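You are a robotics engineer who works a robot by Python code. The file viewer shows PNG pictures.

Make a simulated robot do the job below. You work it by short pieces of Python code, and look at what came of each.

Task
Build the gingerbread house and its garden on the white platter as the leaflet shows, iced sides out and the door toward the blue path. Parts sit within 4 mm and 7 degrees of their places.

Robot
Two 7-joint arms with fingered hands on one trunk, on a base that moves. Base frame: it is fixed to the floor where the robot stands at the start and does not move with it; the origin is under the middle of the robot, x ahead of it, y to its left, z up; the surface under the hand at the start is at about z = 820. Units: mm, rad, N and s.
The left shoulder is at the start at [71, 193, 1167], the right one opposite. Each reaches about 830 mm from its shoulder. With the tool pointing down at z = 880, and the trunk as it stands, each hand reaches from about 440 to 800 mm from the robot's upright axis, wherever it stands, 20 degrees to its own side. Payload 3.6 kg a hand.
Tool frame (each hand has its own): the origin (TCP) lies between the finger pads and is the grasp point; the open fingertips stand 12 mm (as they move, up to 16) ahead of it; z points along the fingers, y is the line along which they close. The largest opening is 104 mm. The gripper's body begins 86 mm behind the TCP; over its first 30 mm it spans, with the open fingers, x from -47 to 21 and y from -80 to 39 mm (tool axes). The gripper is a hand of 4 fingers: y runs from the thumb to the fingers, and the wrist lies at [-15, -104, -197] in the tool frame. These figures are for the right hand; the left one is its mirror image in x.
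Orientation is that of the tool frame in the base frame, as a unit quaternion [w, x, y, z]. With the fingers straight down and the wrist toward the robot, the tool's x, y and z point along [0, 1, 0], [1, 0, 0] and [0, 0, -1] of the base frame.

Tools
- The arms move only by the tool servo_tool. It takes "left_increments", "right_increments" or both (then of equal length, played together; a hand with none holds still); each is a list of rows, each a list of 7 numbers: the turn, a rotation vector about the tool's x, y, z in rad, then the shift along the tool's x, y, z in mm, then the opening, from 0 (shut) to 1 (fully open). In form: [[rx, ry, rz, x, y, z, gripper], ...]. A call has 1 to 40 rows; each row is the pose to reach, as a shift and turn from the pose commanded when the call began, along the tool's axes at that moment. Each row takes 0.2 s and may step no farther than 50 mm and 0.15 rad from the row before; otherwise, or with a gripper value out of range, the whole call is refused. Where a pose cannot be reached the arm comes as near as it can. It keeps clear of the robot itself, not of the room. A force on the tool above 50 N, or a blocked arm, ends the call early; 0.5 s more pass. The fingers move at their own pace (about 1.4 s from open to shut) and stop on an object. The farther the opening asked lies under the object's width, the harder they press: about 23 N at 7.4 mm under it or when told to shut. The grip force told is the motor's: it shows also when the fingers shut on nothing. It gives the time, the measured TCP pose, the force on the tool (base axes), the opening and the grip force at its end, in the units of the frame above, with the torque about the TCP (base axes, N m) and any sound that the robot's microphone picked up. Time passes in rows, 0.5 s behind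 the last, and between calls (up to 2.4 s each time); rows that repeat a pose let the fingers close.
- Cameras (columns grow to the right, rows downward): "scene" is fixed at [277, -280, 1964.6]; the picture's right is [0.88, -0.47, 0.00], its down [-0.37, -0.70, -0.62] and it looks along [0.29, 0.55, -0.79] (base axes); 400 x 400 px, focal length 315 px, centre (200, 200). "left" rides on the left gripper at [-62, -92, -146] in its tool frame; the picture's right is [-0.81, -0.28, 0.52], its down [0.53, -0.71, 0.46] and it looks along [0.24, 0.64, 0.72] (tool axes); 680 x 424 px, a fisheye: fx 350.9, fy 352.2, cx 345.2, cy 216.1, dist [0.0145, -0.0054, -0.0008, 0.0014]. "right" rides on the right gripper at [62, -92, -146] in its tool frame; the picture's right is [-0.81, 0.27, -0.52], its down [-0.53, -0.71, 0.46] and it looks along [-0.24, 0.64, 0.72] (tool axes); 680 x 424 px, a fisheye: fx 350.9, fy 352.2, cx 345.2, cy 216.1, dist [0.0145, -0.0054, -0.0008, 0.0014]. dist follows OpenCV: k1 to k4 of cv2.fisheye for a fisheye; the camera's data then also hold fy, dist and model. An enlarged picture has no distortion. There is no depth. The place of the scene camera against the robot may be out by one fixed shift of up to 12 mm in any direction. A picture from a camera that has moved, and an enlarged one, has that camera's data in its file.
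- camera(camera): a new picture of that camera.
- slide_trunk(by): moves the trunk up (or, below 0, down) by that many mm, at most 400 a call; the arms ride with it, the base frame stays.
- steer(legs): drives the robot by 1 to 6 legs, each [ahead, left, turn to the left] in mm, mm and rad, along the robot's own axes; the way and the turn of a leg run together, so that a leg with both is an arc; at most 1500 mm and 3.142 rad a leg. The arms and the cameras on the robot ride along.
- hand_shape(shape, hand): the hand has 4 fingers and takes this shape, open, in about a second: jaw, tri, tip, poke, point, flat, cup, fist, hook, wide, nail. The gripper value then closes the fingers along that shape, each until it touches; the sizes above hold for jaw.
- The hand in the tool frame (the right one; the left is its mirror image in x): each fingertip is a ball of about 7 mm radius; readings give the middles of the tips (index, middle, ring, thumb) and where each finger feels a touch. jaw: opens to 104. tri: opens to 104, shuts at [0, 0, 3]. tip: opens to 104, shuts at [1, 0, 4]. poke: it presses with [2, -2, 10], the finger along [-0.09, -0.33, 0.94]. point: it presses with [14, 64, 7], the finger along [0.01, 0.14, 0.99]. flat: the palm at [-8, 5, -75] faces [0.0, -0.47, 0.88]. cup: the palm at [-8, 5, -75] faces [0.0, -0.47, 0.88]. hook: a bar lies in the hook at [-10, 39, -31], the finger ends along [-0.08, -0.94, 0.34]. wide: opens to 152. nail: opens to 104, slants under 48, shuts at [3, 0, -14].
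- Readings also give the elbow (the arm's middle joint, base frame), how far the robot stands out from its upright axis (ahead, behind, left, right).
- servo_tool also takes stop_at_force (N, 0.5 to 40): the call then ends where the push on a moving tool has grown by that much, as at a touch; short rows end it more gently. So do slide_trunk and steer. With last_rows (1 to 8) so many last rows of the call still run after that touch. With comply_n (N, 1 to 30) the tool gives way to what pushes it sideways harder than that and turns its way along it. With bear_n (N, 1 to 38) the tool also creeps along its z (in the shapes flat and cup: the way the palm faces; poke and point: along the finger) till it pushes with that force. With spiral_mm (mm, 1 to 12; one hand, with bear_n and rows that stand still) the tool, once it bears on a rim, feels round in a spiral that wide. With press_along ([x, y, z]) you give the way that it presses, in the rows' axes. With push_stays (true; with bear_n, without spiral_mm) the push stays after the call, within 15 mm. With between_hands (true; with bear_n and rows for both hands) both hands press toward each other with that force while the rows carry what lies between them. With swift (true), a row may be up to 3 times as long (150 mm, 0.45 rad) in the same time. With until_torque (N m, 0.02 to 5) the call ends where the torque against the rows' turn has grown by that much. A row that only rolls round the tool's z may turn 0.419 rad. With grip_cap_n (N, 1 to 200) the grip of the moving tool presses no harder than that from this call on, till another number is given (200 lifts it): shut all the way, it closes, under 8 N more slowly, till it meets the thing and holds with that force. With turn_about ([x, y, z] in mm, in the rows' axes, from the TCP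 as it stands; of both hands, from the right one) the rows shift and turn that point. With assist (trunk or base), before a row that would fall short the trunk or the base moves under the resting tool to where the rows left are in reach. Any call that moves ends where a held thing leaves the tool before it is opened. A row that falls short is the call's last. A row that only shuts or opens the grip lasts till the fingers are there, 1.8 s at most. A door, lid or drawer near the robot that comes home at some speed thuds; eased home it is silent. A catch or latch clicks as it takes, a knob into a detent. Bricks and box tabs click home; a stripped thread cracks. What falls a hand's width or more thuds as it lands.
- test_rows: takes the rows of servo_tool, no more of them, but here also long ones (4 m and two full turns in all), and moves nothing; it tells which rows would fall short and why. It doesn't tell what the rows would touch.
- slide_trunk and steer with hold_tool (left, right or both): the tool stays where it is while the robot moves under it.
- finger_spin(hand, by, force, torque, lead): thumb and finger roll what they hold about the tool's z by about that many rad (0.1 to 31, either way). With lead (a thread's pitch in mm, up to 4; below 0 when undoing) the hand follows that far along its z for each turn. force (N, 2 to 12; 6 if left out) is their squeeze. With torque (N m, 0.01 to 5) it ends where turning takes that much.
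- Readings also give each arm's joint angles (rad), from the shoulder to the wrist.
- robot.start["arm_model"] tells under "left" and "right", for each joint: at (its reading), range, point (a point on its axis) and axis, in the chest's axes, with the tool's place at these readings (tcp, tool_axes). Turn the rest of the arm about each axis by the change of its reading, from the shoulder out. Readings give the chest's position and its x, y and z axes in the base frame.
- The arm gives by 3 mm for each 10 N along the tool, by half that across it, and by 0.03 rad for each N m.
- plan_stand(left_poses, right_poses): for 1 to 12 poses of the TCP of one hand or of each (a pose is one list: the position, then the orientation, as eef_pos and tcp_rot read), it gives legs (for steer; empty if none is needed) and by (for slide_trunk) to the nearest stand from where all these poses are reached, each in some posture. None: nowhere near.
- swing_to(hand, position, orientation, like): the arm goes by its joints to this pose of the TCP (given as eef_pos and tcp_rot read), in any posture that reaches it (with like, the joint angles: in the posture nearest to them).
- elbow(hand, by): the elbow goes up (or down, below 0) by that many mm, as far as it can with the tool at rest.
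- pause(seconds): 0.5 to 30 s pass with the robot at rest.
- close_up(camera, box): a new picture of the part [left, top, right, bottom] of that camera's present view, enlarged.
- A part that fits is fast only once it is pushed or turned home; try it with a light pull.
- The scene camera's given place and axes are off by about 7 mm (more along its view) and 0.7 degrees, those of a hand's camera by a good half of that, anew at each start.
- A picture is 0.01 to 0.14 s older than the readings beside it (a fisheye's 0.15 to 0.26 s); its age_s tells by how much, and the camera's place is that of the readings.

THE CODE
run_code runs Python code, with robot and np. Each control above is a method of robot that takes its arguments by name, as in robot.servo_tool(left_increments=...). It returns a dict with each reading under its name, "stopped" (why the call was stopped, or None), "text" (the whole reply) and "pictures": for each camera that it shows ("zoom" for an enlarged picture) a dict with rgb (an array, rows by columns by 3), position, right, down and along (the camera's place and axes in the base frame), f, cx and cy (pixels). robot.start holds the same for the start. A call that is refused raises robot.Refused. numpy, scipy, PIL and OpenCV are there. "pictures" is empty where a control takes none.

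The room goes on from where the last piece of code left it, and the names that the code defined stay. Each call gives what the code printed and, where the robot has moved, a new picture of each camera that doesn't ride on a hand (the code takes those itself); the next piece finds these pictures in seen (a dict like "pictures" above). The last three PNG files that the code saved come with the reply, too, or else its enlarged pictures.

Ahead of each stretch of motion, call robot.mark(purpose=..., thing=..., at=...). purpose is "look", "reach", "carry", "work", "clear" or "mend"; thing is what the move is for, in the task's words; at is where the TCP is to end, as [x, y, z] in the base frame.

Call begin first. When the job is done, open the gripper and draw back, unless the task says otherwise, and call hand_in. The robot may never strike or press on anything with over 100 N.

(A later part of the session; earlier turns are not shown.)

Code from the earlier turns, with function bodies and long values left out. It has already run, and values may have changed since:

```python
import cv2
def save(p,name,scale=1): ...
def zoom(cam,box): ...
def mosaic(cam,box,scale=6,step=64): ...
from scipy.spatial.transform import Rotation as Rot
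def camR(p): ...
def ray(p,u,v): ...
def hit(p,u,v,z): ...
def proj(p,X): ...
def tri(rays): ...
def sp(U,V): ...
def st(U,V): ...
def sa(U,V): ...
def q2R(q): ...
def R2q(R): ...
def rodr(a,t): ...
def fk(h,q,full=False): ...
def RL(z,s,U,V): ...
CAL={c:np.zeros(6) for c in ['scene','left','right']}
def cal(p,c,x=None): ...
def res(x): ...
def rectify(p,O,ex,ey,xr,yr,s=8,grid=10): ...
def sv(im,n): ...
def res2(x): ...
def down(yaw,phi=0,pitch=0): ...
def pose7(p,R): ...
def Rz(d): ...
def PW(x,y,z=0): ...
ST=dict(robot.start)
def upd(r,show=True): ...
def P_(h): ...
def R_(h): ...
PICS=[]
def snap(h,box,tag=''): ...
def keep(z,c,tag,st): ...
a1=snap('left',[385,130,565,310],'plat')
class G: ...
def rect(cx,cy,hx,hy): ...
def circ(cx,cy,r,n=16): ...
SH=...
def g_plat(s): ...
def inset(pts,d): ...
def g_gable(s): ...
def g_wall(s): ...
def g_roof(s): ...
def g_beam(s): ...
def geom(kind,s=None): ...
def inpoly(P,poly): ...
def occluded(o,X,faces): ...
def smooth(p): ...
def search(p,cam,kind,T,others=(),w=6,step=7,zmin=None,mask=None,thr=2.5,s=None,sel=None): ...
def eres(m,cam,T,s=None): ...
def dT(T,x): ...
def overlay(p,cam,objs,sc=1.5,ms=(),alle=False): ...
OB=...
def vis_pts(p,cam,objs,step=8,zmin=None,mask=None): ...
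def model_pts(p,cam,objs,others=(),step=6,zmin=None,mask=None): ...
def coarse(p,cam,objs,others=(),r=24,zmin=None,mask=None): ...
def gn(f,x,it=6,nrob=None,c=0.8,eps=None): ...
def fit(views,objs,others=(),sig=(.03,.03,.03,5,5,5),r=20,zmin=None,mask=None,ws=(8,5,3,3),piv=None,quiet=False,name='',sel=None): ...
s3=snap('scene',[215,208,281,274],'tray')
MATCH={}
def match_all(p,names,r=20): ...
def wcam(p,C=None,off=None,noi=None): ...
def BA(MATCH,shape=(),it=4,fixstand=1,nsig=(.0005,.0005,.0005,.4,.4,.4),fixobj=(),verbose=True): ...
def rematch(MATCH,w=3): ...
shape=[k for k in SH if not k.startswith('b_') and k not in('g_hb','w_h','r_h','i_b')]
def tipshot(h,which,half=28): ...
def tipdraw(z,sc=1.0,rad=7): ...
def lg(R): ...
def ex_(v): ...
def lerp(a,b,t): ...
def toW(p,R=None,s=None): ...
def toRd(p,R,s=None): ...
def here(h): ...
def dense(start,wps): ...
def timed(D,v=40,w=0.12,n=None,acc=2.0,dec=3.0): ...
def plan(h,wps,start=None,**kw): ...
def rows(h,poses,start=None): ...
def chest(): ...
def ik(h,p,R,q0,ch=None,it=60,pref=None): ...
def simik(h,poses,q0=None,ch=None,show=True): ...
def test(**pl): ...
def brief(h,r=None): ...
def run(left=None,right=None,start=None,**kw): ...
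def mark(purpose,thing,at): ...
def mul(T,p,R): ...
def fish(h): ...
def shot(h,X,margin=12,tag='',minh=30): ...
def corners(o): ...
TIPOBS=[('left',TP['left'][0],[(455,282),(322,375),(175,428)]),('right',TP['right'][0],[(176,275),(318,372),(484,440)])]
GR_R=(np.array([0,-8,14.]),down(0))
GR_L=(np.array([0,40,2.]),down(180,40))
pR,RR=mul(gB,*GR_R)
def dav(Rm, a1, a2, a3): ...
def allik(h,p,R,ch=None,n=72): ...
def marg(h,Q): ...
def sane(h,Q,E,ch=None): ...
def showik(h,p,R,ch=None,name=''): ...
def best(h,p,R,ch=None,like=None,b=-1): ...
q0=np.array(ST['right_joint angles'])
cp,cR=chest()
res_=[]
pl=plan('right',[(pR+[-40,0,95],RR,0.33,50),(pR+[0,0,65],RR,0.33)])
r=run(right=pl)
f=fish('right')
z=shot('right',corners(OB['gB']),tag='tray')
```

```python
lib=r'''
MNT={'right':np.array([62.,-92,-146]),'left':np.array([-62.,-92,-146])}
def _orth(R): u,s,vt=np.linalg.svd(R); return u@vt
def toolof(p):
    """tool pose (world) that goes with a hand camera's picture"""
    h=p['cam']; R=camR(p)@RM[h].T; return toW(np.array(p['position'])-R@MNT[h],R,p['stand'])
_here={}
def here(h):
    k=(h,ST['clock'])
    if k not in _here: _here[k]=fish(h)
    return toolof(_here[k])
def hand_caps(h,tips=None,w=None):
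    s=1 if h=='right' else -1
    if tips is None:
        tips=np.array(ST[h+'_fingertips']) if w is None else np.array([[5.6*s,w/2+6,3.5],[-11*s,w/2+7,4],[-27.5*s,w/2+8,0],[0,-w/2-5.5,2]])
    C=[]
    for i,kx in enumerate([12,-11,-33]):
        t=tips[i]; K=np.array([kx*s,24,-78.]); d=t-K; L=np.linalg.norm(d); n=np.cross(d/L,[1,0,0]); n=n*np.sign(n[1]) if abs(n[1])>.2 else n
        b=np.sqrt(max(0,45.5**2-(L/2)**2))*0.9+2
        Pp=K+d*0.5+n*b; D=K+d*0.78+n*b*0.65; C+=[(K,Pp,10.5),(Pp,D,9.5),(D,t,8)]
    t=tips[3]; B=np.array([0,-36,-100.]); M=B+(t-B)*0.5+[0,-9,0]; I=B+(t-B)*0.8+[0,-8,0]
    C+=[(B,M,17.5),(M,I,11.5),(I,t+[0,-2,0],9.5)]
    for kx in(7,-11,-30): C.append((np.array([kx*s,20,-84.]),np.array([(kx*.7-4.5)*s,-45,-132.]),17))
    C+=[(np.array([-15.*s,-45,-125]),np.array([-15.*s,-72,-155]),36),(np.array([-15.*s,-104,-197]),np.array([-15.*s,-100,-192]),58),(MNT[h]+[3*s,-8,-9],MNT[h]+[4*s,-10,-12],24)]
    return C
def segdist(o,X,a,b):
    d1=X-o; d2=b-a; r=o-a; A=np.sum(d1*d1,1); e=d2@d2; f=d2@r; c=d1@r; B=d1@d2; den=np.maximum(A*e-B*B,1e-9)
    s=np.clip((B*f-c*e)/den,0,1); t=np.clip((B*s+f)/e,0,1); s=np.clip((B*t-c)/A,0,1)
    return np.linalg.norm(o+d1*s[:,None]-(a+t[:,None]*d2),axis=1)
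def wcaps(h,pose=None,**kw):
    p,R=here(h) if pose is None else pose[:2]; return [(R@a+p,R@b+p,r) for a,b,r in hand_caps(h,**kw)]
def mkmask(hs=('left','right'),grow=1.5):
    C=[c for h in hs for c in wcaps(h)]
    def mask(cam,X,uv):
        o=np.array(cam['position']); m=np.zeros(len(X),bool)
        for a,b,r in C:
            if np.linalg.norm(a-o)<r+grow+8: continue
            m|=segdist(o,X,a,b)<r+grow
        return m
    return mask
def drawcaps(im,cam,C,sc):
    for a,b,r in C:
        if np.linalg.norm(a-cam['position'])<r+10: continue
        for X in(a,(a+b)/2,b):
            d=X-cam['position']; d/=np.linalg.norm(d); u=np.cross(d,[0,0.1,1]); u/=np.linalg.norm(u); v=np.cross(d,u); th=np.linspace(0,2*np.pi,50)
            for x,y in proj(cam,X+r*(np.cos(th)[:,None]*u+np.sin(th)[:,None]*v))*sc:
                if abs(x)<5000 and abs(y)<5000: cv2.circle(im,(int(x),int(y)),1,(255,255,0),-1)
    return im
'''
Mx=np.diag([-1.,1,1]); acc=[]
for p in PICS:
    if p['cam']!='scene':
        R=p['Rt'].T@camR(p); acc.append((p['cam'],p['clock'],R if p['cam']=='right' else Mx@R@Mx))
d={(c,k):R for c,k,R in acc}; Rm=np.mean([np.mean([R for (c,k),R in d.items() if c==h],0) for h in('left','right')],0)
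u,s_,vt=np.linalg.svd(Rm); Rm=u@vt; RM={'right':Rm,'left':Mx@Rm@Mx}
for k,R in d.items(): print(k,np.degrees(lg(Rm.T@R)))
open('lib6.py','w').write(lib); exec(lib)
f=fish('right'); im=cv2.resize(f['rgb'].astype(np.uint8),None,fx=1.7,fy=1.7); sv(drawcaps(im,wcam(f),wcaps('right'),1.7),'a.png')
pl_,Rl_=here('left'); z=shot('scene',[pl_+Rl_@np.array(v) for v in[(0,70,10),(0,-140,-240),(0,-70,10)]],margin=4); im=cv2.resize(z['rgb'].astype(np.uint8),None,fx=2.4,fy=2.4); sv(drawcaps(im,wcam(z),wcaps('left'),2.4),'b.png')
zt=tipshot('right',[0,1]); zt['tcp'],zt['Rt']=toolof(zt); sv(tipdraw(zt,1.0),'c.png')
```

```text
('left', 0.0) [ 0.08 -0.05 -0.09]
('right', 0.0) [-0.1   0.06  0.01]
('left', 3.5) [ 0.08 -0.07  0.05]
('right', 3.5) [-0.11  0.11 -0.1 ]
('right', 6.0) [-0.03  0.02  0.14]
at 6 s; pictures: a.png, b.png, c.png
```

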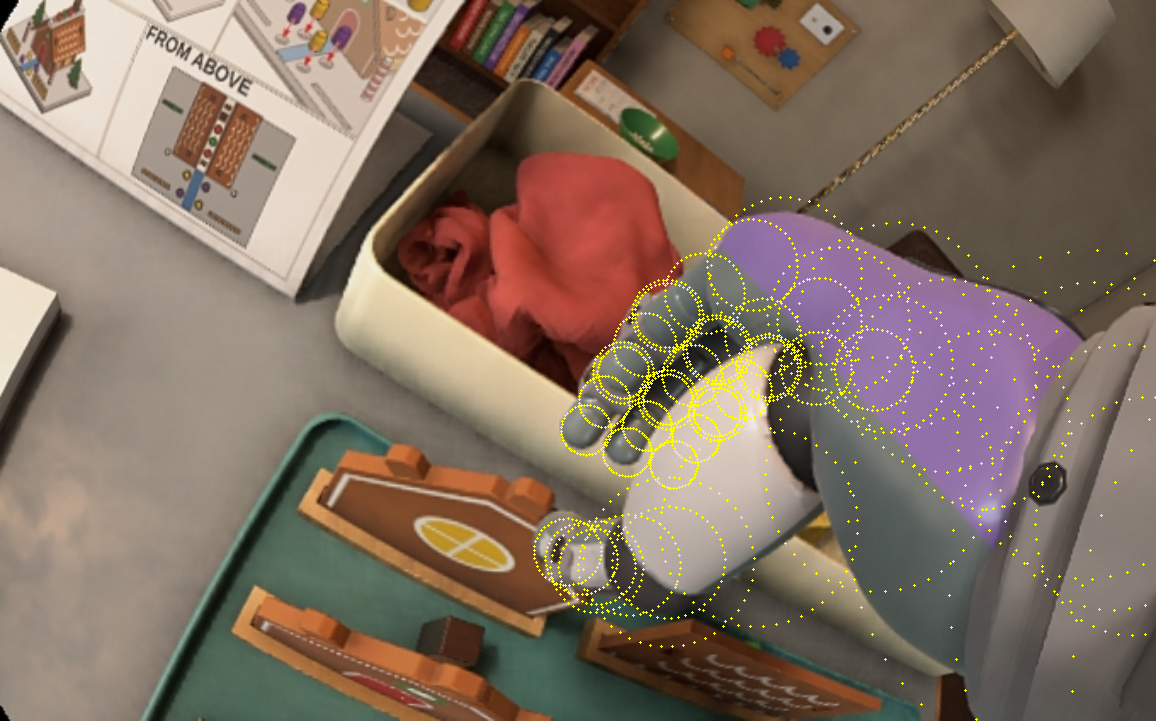

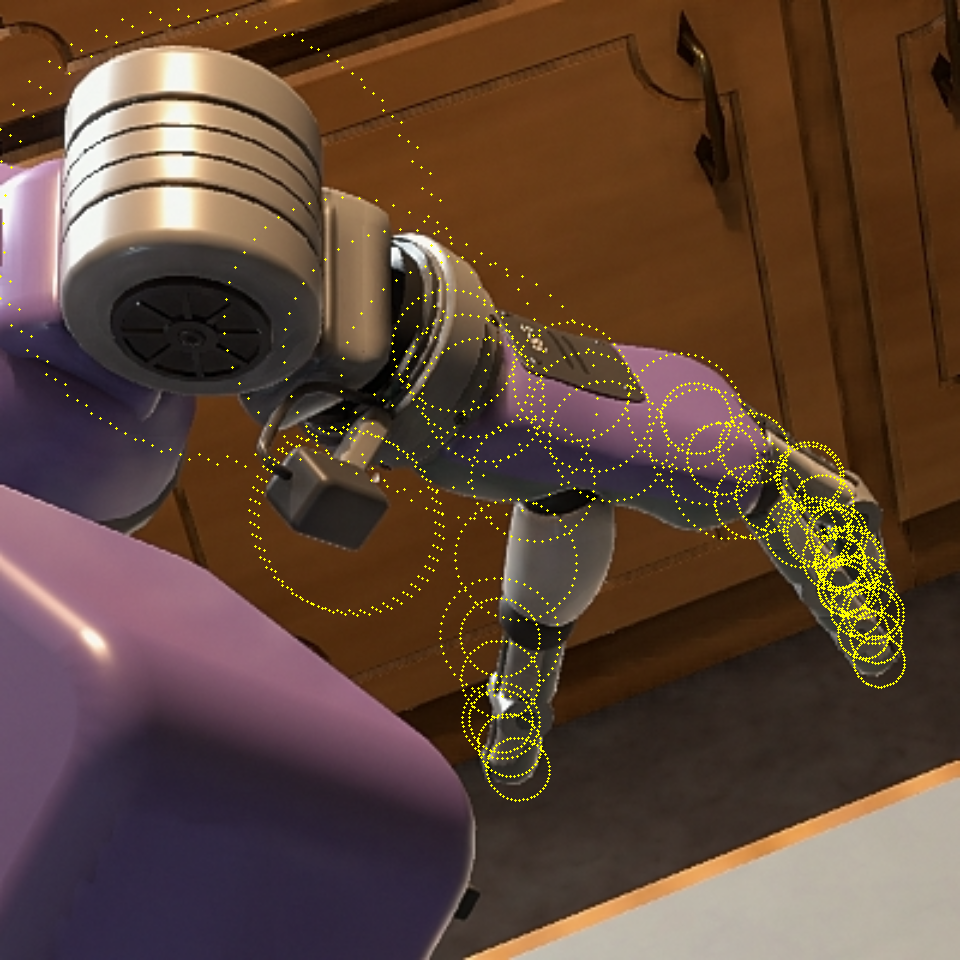

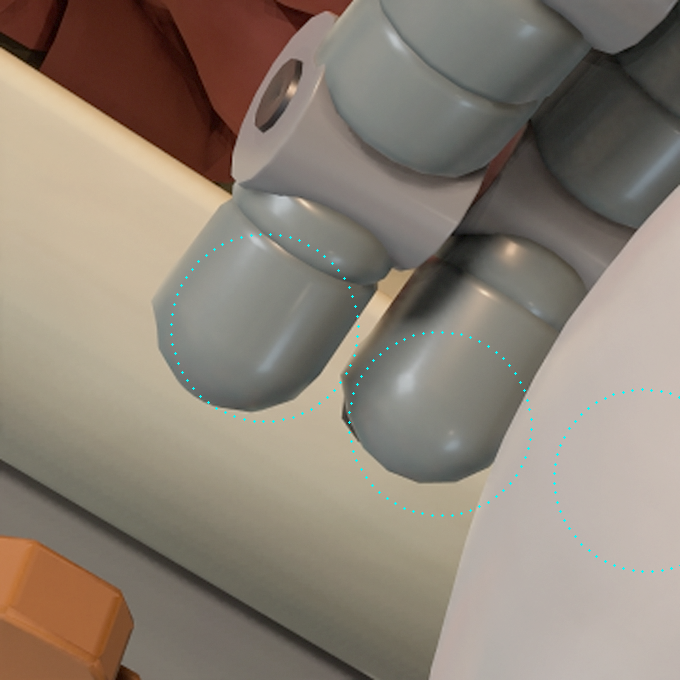

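```python
src=open('lib6.py').read().replace("B=np.array([0,-36,-100.]); M=B+(t-B)*0.5+[0,-9,0]; I=B+(t-B)*0.8+[0,-8,0]","B=np.array([2.*s,-26,-96.]); M=B+(t-B)*0.45+[0,-7,0]; I=B+(t-B)*0.8+[0,-6,0]").replace("(B,M,17.5)","(B,B+(M-B)*.7,18.5)").replace("-192]),58)","-192]),52)")
open('lib6.py','w').write(src); exec(src)
TIPOBS.append(('right',zt,[(248,322),(435,395)]))
def tipres(h,C):
    r=[]
    for hh,z,uv in TIPOBS:
        if hh!=h: continue
        q=dict(z); q['position']=MNT[h]; q['right'],q['down'],q['along']=RM[h].T; q=cal(q,h,C)
        for X,u in zip(z['tips'],uv): r+=list((proj(q,X)[0]-u)/z['f']*200/1.2)
    return np.array(r)
src=open('lib3.py').read().replace("OFF={0:np.zeros(3),1:np.zeros(3)}; STC={0:np.array([0.,0,0]),1:np.array([77.,298,0])}","").replace("NOI={}\n","")
src=src.replace("        x=x-np.linalg.solve(Hh,g)","""        for h in('left','right'):
            I=idx[h]; r=tipres(h,x[I]); J=np.stack([(tipres(h,x[I]+1e-4*np.eye(6)[j])-r)/1e-4 for j in range(6)],1); Hh[np.ix_(I,I)]+=J.T@J; g[I]+=J.T@r
        x=x-np.linalg.solve(Hh,g)""").replace("nsig=(.0005,.0005,.0005,.4,.4,.4)","nsig=(.0003,.0003,.0003,.2,.2,.2)")
src=src.replace("zmin=None if n=='plat' else 836)) for n in ns]","zmin=None if n=='plat' else 836,mask=p.get('mask'))) for n in ns]")
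open('lib3.py','w').write(src); exec(src)
def addview(p,names,r=14):
    cam=wcam(p); p['mask']=mkmask(); out=[]; zm=lambda n: None if n=='plat' else 836
    ob=fit([(p,cam)],[OB[n] for n in names],zmin=zm(names[0]),r=r,sig=(.005,.005,.005,3,3,3),quiet=True,mask=p['mask'])
    for i,n in enumerate(names):
        fit([(p,cam)],[ob[i]],others=ob[:i]+ob[i+1:],zmin=zm(n),r=0,ws=(5,3,3),sig=(.01,.01,.01,1,1,1),quiet=True,mask=p['mask'])
        if fit.MS and len(fit.MS[0][0]['ei'])>45: out.append((n,fit.MS[0][0])); print('   ',n,len(fit.MS[0][0]['ei']),round(fit.q,2),end='')
    print(); MATCH[[i for i,q in enumerate(PICS) if q is p][0]]=out
zg=[p for p in PICS if p['cam']=='right' and p['clock']==6.0 and p['tag']=='tray'][0]
addview(zg,['gB','gF'])
z2=shot('right',corners(OB['r2']),tag='tray'); addview(z2,['r2'])
z3=shot('right',corners(OB['gF']),tag='tray'); addview(z3,['gF','gB'])
SH.update(wi_hy=13.4,wi_hz=12.1); rematch(MATCH,3)
BA(MATCH,shape,it=3,verbose=False); rematch(MATCH,3); BA(MATCH,shape,it=3)
print(tipres('left',CAL['left'])*1.2,tipres('right',CAL['right'])*1.2)
z=zoom('right',[405,335,475,395]); save(z,'a.png',1.2)
```

```text
gB 348 0.89    gF 375 0.6
    r2 214 0.87
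    gF 441 0.66    gB 303 0.87
med [0.16, 0.19, 0.18, 0.12, 0.09, 0.08, 0.09, 0.13, 0.07, 0.12, 0.1, 0.11, 0.21, 0.19, 0.13, 0.21, 0.11, 0.13, 0.15, 0.18, 0.1, 0.12, 0.14, 0.12, 0.08, 0.4, 0.38, 0.25, 0.27, 0.19, 0.13, 0.09, 0.21, 0.21, 0.13, 0.17, 0.13, 0.07, 0.07, 0.26, 0.21, 0.22, 0.15, 0.17, 0.17, 1.04, 0.79, 0.68, 0.88, 0.97]
scene [ 0.05 -0.14 -0.05] [ 7.88  7.07 -1.36] sd [0.05 0.06 0.05] [1.67 1.42 1.19]
left [0.09 0.11 0.03] [ 2.12 -1.13 -3.66] sd [0.04 0.04 0.04] [0.62 0.52 1.05]
right [0.15 0.39 0.13] [ 0.2  -0.37  7.81] sd [0.04 0.04 0.04] [0.48 0.46 1.14]
('left', 0.0) [ 0.02  0.01 -0.01] [-0.   -0.1   0.11]
('st', 0) [ 0.5  -5.07] 0.15690210888890987
gF [744.35 228.47 884.97] [-0.08 -0.    3.67] [0.9  0.53 0.97]
gB [809.34 232.7  885.31] [-0.03  0.09  3.65] [0.93 0.53 0.98]
w1 [613.67 219.99 881.87] [-0.11  0.5   3.71] [0.88 0.54 0.98]
w2 [679.11 224.33 882.09] [-0.23  0.58  3.57] [0.89 0.53 0.98]
r1 [756.26  47.02 903.06] [ 0.03 -0.16  3.75] [0.97 0.61 0.97]
r2 [822.11  51.4  902.82] [-0.01  0.27  3.62] [0.99 0.61 0.98]
plat [676.18 598.28 833.59] [ 0.    0.   17.83] [0.87 0.5  1.01]
('right', 0.0) [ 0.01  0.01 -0.01] [ 0.02  0.03 -0.2 ]
('left', 3.5) [-0.02 -0.01  0.01] [-0.04  0.2  -0.14]
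('st', 1) [-0.  0.] -8.613203192724109e-09
('right', 3.5) [-0.01  0.    0.01] [-0.04 -0.14  0.32]
('right', 6.0) [-0.   -0.    0.01] [ 0.09  0.09 -0.06]
{'p_back': 75.79, 'p_front': -166.7, 'p_hw': 161.8, 'p_gx': 60.59, 'p_gy': 56.59, 'p_gw': 4.44, 'p_tx': 5.07, 'p_ty': 123.3, 'p_thy': 10.55, 'p_cx': -80.79, 'p_cy': 90.98, 'p_cr': 6.42, 'p_dx1': -101.02, 'p_dx2': -141.41, 'p_dy': 26.29, 'p_dr': 9.57, 'p_fx': -144.43, 'p_fy': 96.05, 'p_fhy': 40.87, 'p_b0': -67.5, 'p_b1': -163.6, 'p_bw': 11.15, 't': 4.13, 'g_hw': 60.2, 'g_rise': 48.14, 'g_tw': 11.96, 'tab_w': 6.75, 'tab_h': 11.24, 'tab_c': 2.86, 'tab_s': 34.06, 'tab_t': 3.76, 'i_w': 55.67, 'i_e': -2.9, 'i_t': 42.5, 'i_tw': 10.08, 'i_h': 1.25, 'w_hl': 55.53, 'wi_y': 24.98, 'wi_z': -28.16, 'wi_hy': 12.19, 'wi_hz': 11.99, 'r_hl': 78.58, 'r_t': 3.56, 'r_hy': 60.58, 'r_hz': 31.7, 'r_a': 4.93, 'r_b': 7.87}
med [0.17, 0.2, 0.19, 0.11, 0.12, 0.11, 0.09, 0.13, 0.09, 0.14, 0.11, 0.11, 0.22, 0.22, 0.13, 0.2, 0.12, 0.16, 0.17, 0.15, 0.1, 0.13, 0.17, 0.12, 0.08, 0.38, 0.4, 0.25, 0.28, 0.2, 0.13, 0.08, 0.26, 0.22, 0.15, 0.17, 0.17, 0.07, 0.07, 0.27, 0.3, 0.21, 0.13, 0.13, 0.25, 0.8, 0.68, 0.54, 0.81, 0.8]
[ 0.78 -1.49  1.51 -2.06 -0.05 -0.87] [-0.17 -0.31 -0.2  -0.5  -0.53  0.2  -0.53 -0.43 -1.2   1.51]
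at 6 s; pictures: a.png
```

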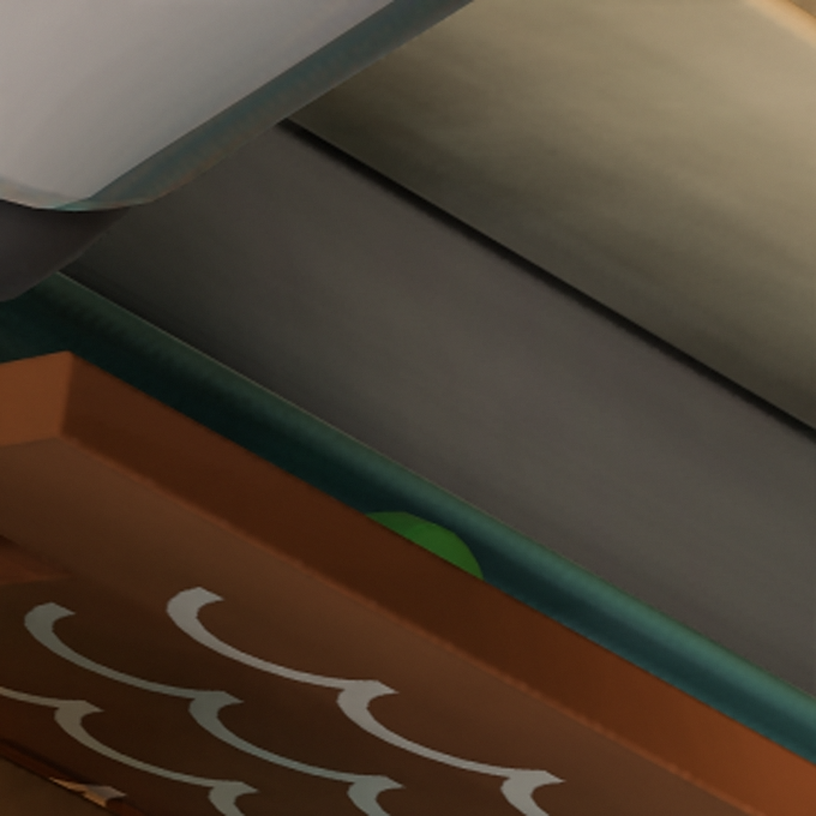

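```python
src=open('lib3.py').read().replace("[.004,.004,.004,2.3,2.3,2.3]","[.005,.005,.005,2.5,2.5,6]"); open('lib3.py','w').write(src); exec(src)
import io,contextlib
def quiet(f,*a,**k):
    with contextlib.redirect_stdout(io.StringIO()): return f(*a,**k)
quiet(BA,MATCH,shape,it=3); print(CAL['left'][3:],CAL['right'][3:],OB['gB'][1][1],OB['plat'][1][1])
gB=OB['gB'][1]; gB=(Rz(3.68),gB[1]); pR,RR=mul(gB,*GR_R); pR=pR-RR[:,1]*0.3
print(here('right')[0],pR)
mark('reach','back gable',pR)
pl=plan('right',[(pR,RR,0.28)],v=25); pl+=[(pR,RR,0.0)]
r=run(right=pl); print(ST['right_fingertips'])
z=shot('right',corners(OB['gB']),tag='held'); ob=fit([(z,wcam(z))],[OB['gB']],zmin=836,mask=mkmask(),name='gB',r=12)
sv(overlay(z,wcam(z),ob),'a.png')
p,R=here('right'); print('in tool',(ob[0][1][1]-p)@R,np.degrees(lg(R.T@ob[0][1][0]@GR_R[1])))
```

```text
[ 2.53 -1.44 -2.35] [ 0.23 -0.39  9.38] [810.48 232.37 884.08] [677.23 598.1  832.32]
[807.13 228.58 967.37] [810.69 224.36 898.08]
t 9.1 rows 7 stopped: None right_touch: [[5.9, -0.2, 2.8], [-10.3, -0.1, 4.5], [-27.3, -0.6, 0.9], [-0.1, -7.7, 2.8]] | right joints allow a turn about the tool's z of: [0.698, -0.175]
right pos [809.91 224.06 896.97] F [-0.7, 0.8, -0.1] T [-0.05, -0.01, 0.11] w 3.4 gf 22.6 q [ 1.86  0.21 -1.38  0.81 -2.19  0.99 -2.51] elb [453.5, 67.3, 1107.9]
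   off target [-0.78 -0.31 -1.1 ] [-0.19  0.01  0.25]
[[5.4, 4.4, 3.2], [-11.6, 4.4, 3.6], [-27.8, 4.8, 1.2], [0.1, -13.4, 3.1]]
fit gB n 321 of 336 med 0.41 inl 0.86 rot [0.4  1.2  0.81] t [-0.4  -1.67 -0.89] sd [0.14 0.26 0.1 ] [0.17 0.07 0.45]
in tool [ 6.66  0.63 13.77] [ 1.22  0.64 -0.55]
at 9 s; pictures: scene, a.png
```

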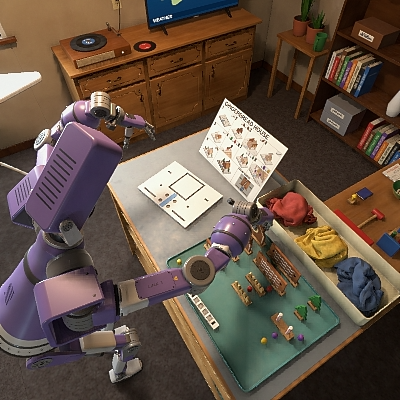

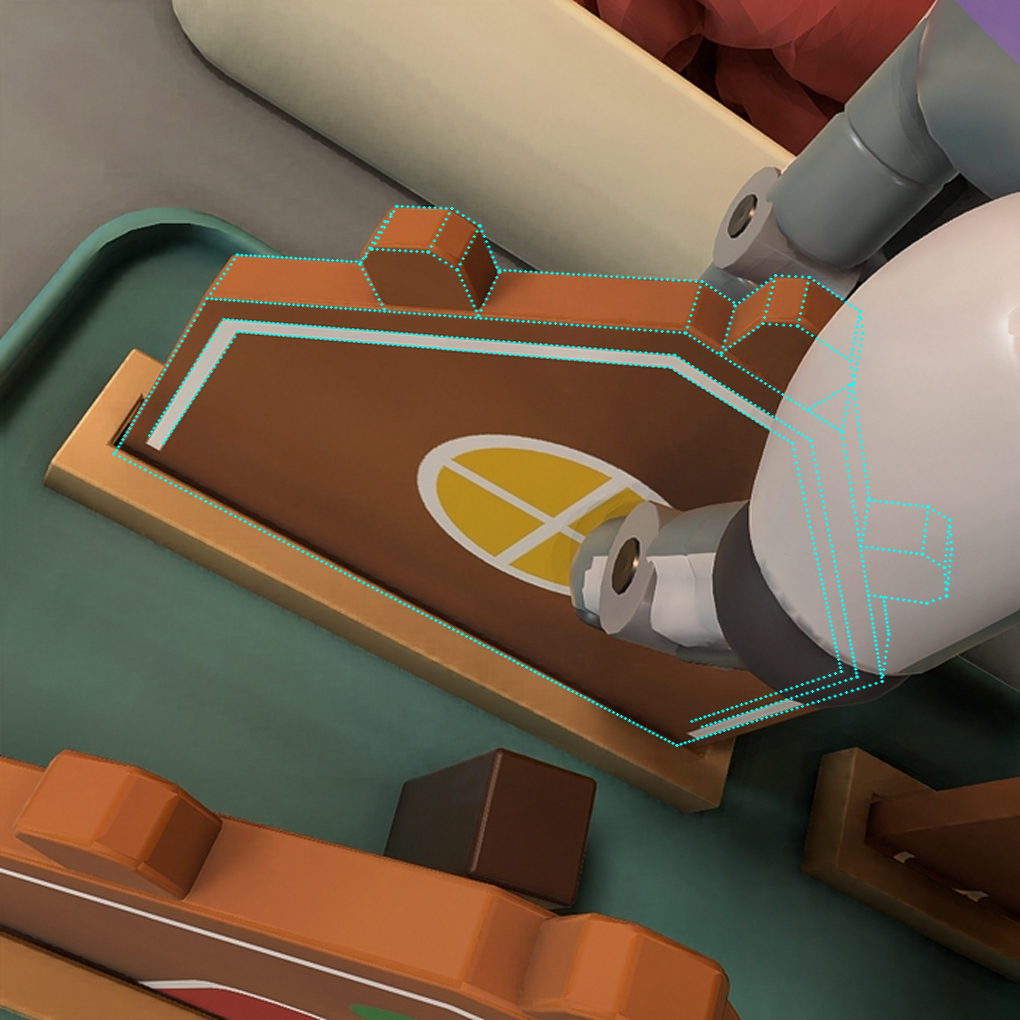

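```python
mk=mkmask()
for dx,dyaw,dp in[(0,0,0),(-3,0,-2),(-4,0,0),(-2,-2,0),(-3,-1,-3)]:
    T0=(Rz(3.68+dyaw)@ex_([0,np.radians(dp),0]),OB['gB'][1][1]+[dx,0,0])
    ob=fit([(z,wcam(z))],[('gable',T0)],zmin=836,mask=mk,name='gB',r=20,ws=(14,10,6,3,3),sig=(.06,.06,.06,6,6,6))
    print('   world',ob[0][1][1]-OB['gB'][1][1],Rot.from_matrix(ob[0][1][0]).as_euler('xyz',degrees=True),'in tool',(ob[0][1][1]-p)@R,fit.q)
sv(overlay(z,wcam(z),ob+[OB['gF']]),'a.png')
for U,V in[(94,403),(184,270),(781,724)]: print('before',hit(wcam(zg),U/1.5,V/1.5,829))
for U,V in[(44,476),(135,349),(720,800)]: print('after',hit(wcam(z),U/1.5,V/1.5,829))
zs=snap('scene',[215,208,281,274],'x'); sv(np.hstack([cv2.resize(s3['rgb'].astype(np.uint8),None,fx=2,fy=2),cv2.resize(zs['rgb'].astype(np.uint8),None,fx=2,fy=2)]),'b.png')
```

```text
fit gB n 323 of 336 med 0.43 inl 0.86 rot [0.41 1.35 0.78] t [-0.36 -1.68 -1.03] sd [0.14 0.26 0.1 ] [0.17 0.07 0.45]
   world [-0.36 -1.68 -1.03] [0.51 1.32 4.47] in tool [ 6.64  0.67 13.91] 0.8606811145510835
fit gB n 322 of 336 med 0.41 inl 0.86 rot [0.24 3.3  0.8 ] t [ 2.62 -1.68 -0.95] sd [0.14 0.26 0.1 ] [0.17 0.07 0.45]
   world [-0.38 -1.68 -0.95] [0.47 1.27 4.48] in tool [ 6.65  0.65 13.82] 0.860248447204969
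fit gB n 336 of 342 med 0.31 inl 0.87 rot [0.14 1.84 0.07] t [ 2.7  -1.73 -0.43] sd [0.14 0.25 0.09] [0.16 0.07 0.44]
   world [-1.3  -1.73 -0.43] [0.26 1.82 3.76] in tool [ 6.67 -0.27 13.31] 0.8660714285714286
fit gB n 337 of 342 med 0.31 inl 0.86 rot [0.17 1.83 2.07] t [ 0.7  -1.72 -0.43] sd [0.14 0.25 0.09] [0.16 0.07 0.44]
   world [-1.3  -1.72 -0.43] [0.25 1.82 3.76] in tool [ 6.67 -0.27 13.31] 0.8605341246290801
fit gB n 321 of 336 med 0.41 inl 0.86 rot [0.19 4.26 1.8 ] t [ 2.6  -1.67 -0.89] sd [0.15 0.26 0.1 ] [0.17 0.07 0.45]
   world [-0.4  -1.67 -0.89] [0.46 1.24 4.48] in tool [ 6.66  0.63 13.77] 0.8629283489096573
before [794.07 298.45 829.  ]
before [819.99 300.46 829.  ]
before [805.47 164.63 829.  ]
after [788.37 296.79 829.  ]
after [814.57 298.79 829.  ]
after [801.34 162.49 829.  ]
at 9 s; pictures: a.png, b.png
```

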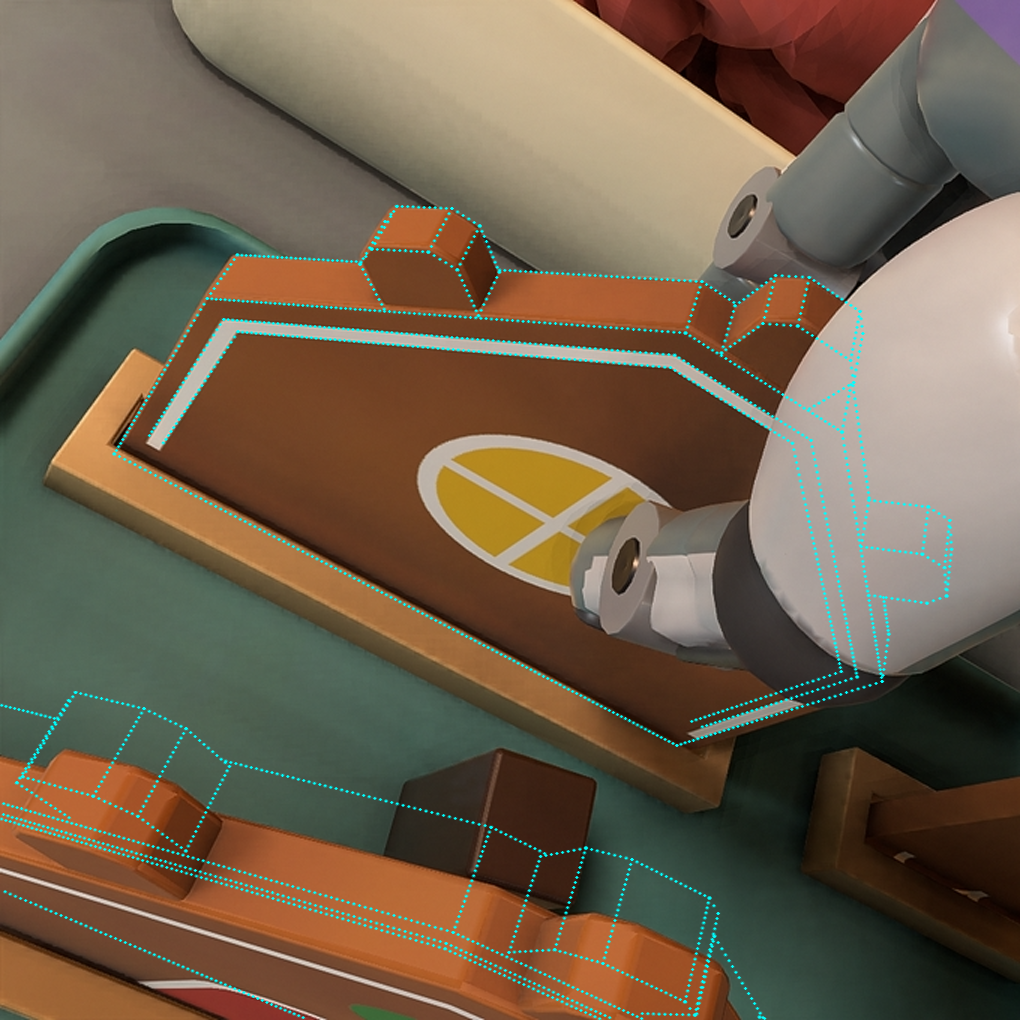

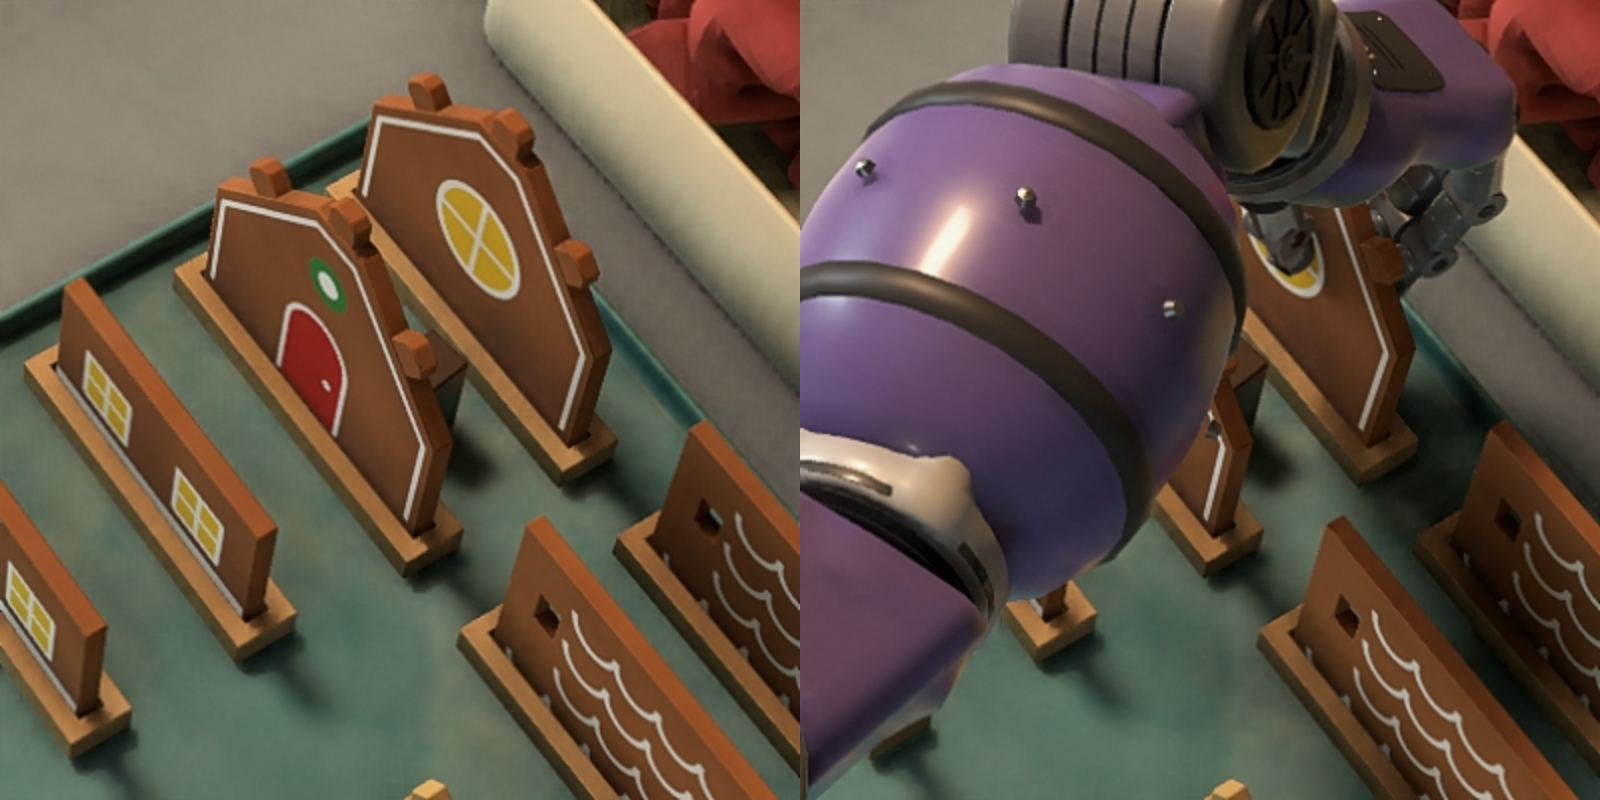

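```python
print({k:v for k,v in z.items() if k in('position','along','f','cx','cy','age_s')},z['rgb'].shape)
f=fish('right'); print(f['position'],f['along'],f['age_s']); print('cam in tool',(f['position']-P_('right'))@R_('right'),np.degrees(lg(RM['right'].T@R_('right').T@camR(f))))
im=overlay(f,wcam(f),list(OB.values()),1.8); sv(drawcaps(im,wcam(f),wcaps('right'),1.8),'a.png')
zb=shot('right',corners(OB['gB']),tag='held'); print({k:v for k,v in zb.items() if k in('position','along','f','cx','cy','age_s')}, np.abs(zb['rgb'].astype(float)-z['rgb']).mean())
sv(overlay(zb,wcam(zb),list(OB.values())),'b.png')
```

```text
{'position': array([ 713.9,  280.1, 1042.8]), 'along': array([ 0.66, -0.2 , -0.72]), 'f': 789.9, 'cx': 448.4, 'cy': 158.5, 'age_s': 0.208} (680, 680, 3)
[ 713.9  280.1 1042.8] [ 0.66 -0.2  -0.72] 0.208
cam in tool [  61.24  -93.42 -146.12] [-0.05 -0.03 -0.18]
{'position': array([ 713.9,  280.1, 1042.8]), 'along': array([ 0.66, -0.2 , -0.72]), 'f': 789.9, 'cx': 448.4, 'cy': 158.5, 'age_s': 0.208} 0.7998731257208765
at 9 s; pictures: a.png, b.png
```

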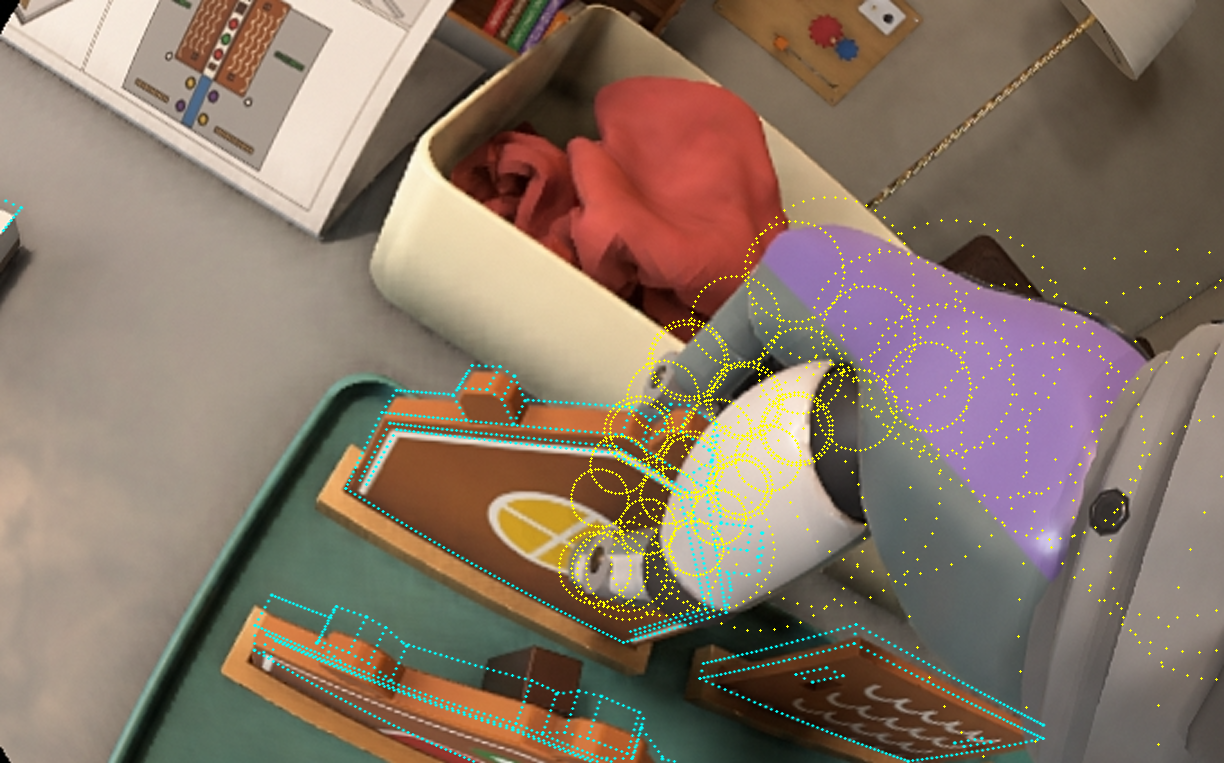

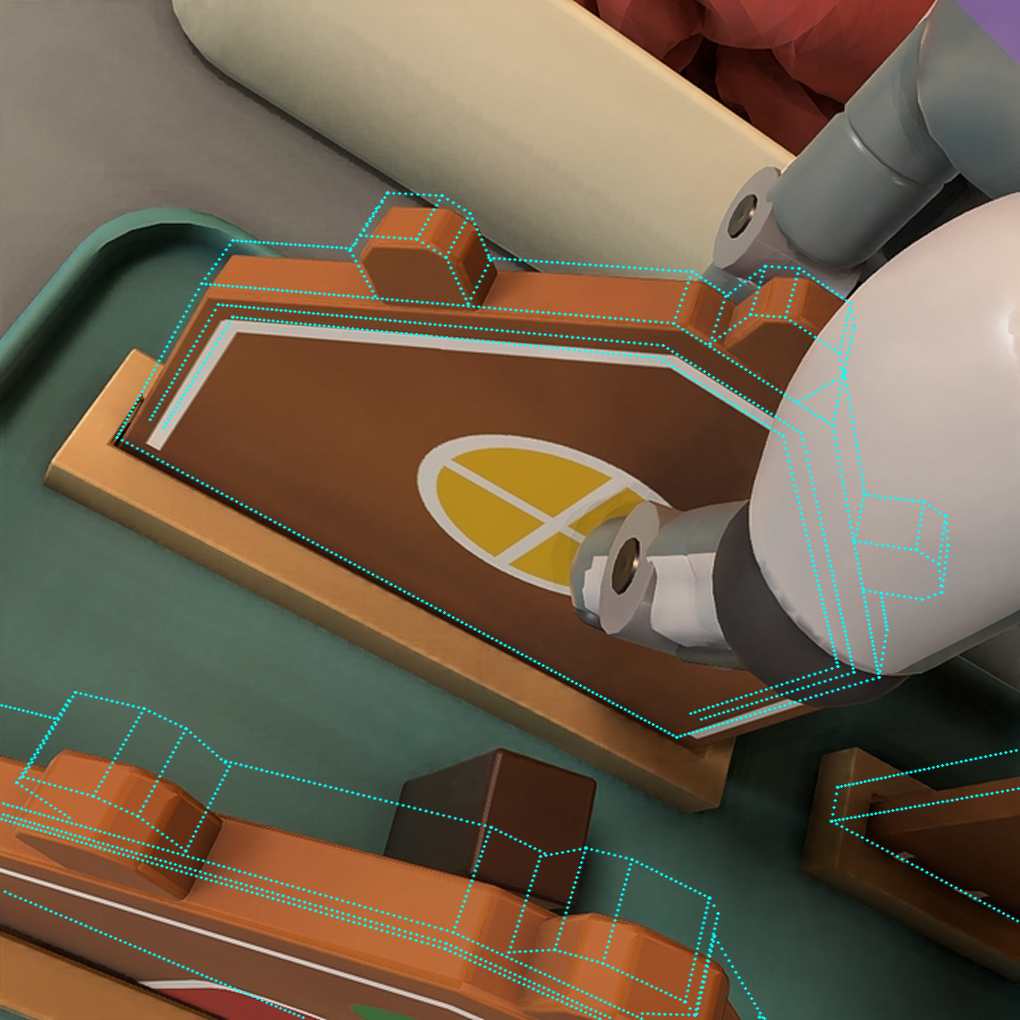

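```python
za=shot('right',corners(OB['gF']),tag='x'); zc=shot('right',corners(OB['r2']),tag='x'); zd=snap('right',[0,70,120,190],'x'); zd['stand']=1
p,R=here('right')
objs=[(k,(T[0],T[1]+[-4.5,-1.5,0])) for k,T in[OB['gF'],OB['r2'],OB['plat']]]
ob=fit([(q,wcam(q)) for q in(za,zc,zd,zb)],objs,zmin=832,mask=mk,r=25,ws=(14,10,6,3,3),piv=p,name='static')
print('moved',[o[1][1]-OB[n][1][1] for o,n in zip(ob,['gF','r2','plat'])])
sv(overlay(za,wcam(za),ob),'a.png'); sv(overlay(zc,wcam(zc),ob),'b.png')
cp,cR=chest(); pf,Rf=fk('right',ST['right_joint angles']); print('fk',cR@pf+cp,'reading',P_('right'),'cam',p,ST['chest position'],ST['chest axes'],ST['robot x, y, heading'])
```

```text
fit static n 831 of 970 med 0.75 inl 0.59 rot [-0.07 -0.2   0.05] t [ 0.46 -0.24  1.57] sd [0.06 0.05 0.02] [0.03 0.06 0.12]
moved [array([-4.  , -1.82,  1.32]), array([-3.91, -1.73,  1.8 ]), array([-4.14, -1.94,  0.66])]
fk [811.33 225.25 896.32] reading [811.4 225.  896.9] cam [809.91 224.06 896.97] [128.9, 299.1, 1176.0] [[0.8811, 0.0, -0.473], [0.0, 1.0, 0.0], [0.473, 0.0, 0.8811]] [78.9, 298.1, -0.0]
at 9 s; pictures: a.png, b.png
```

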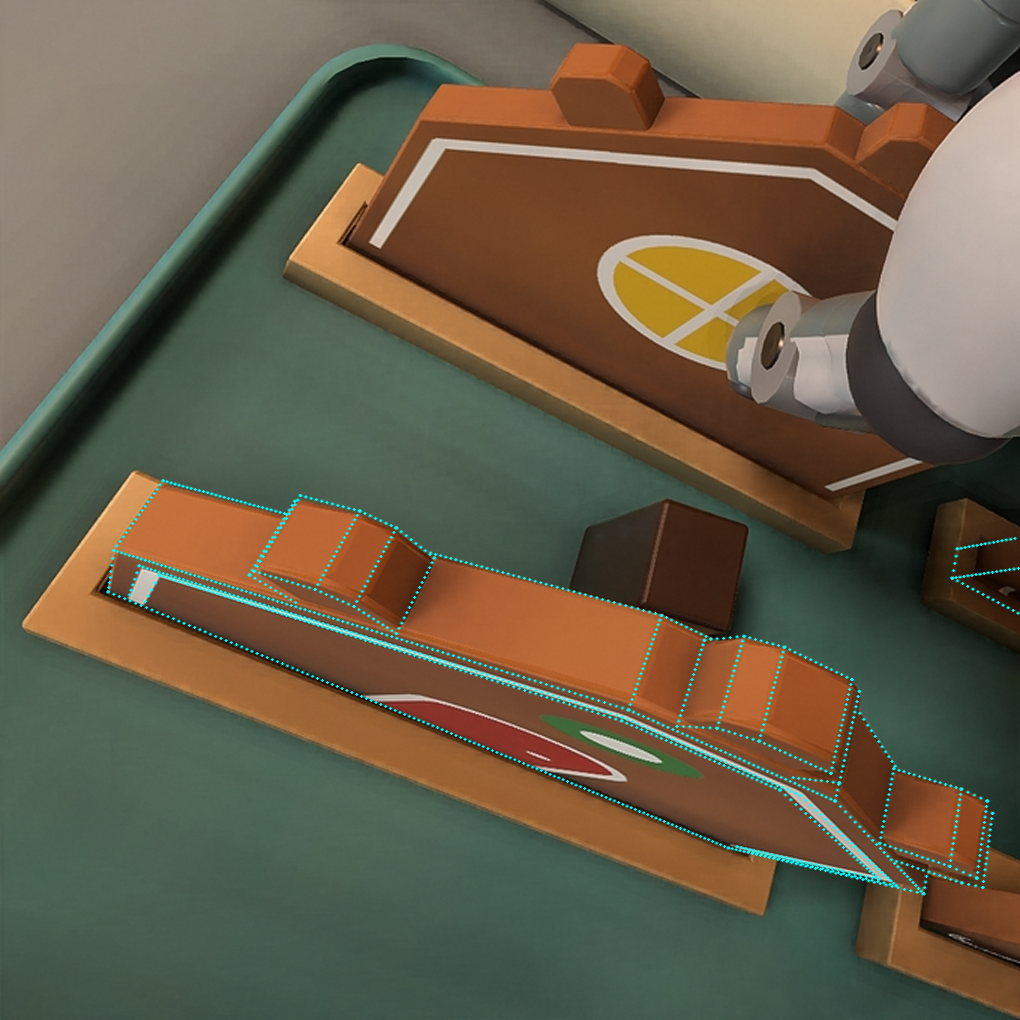

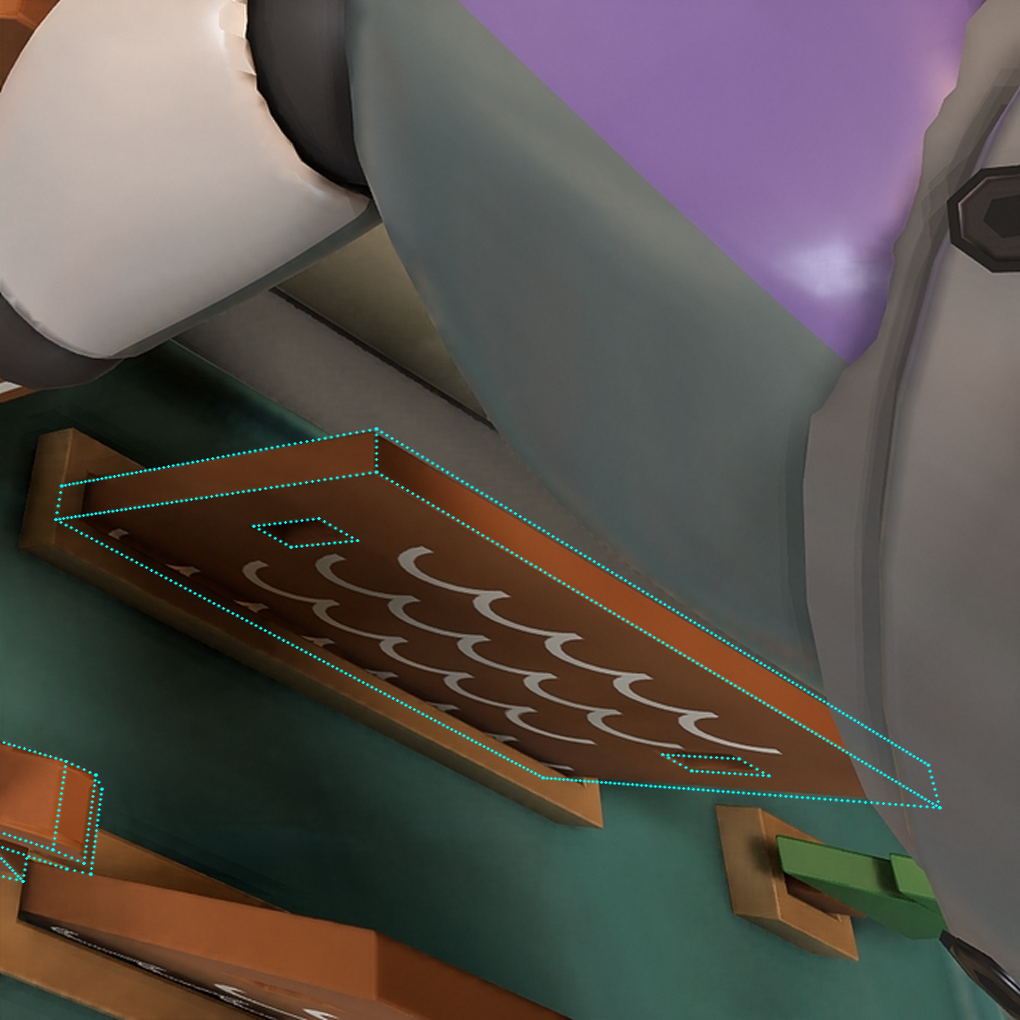

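```python
zl=shot('left',corners(OB['plat']),tag='x'); ob=fit([(zl,wcam(zl))],[OB['plat']],mask=mk,r=12,piv=here('left')[0],name='plat from left')
print(ob[0][1][1]-OB['plat'][1][1], zl['position'],a1['position'])
zs=shot('scene',corners(OB['plat']),margin=3,tag='x'); ob=fit([(zs,wcam(zs))],[OB['plat']],r=8,name='plat from scene',sig=(1e-4,1e-4,.02,5,5,.01))
```

```text
fit plat from left n 569 of 569 med 0.07 inl 1.00 rot [-0.01 -0.03 -0.03] t [-0.12 -0.99  0.01] sd [0.14 0.16 0.05] [0.69 0.79 0.72]
[-0.02 -1.12  0.11] [ 423.7  617.4 1254.7] [ 423.8  617.5 1254.6]
fit plat from scene n 384 of 384 med 0.07 inl 1.00 rot [ 0. -0. -0.] t [-0.01  0.03  0.  ] sd [0.01 0.01 0.1 ] [0.17 0.21 0.01]
at 9 s; pictures: 175_zoom.png, 176_zoom.png
```

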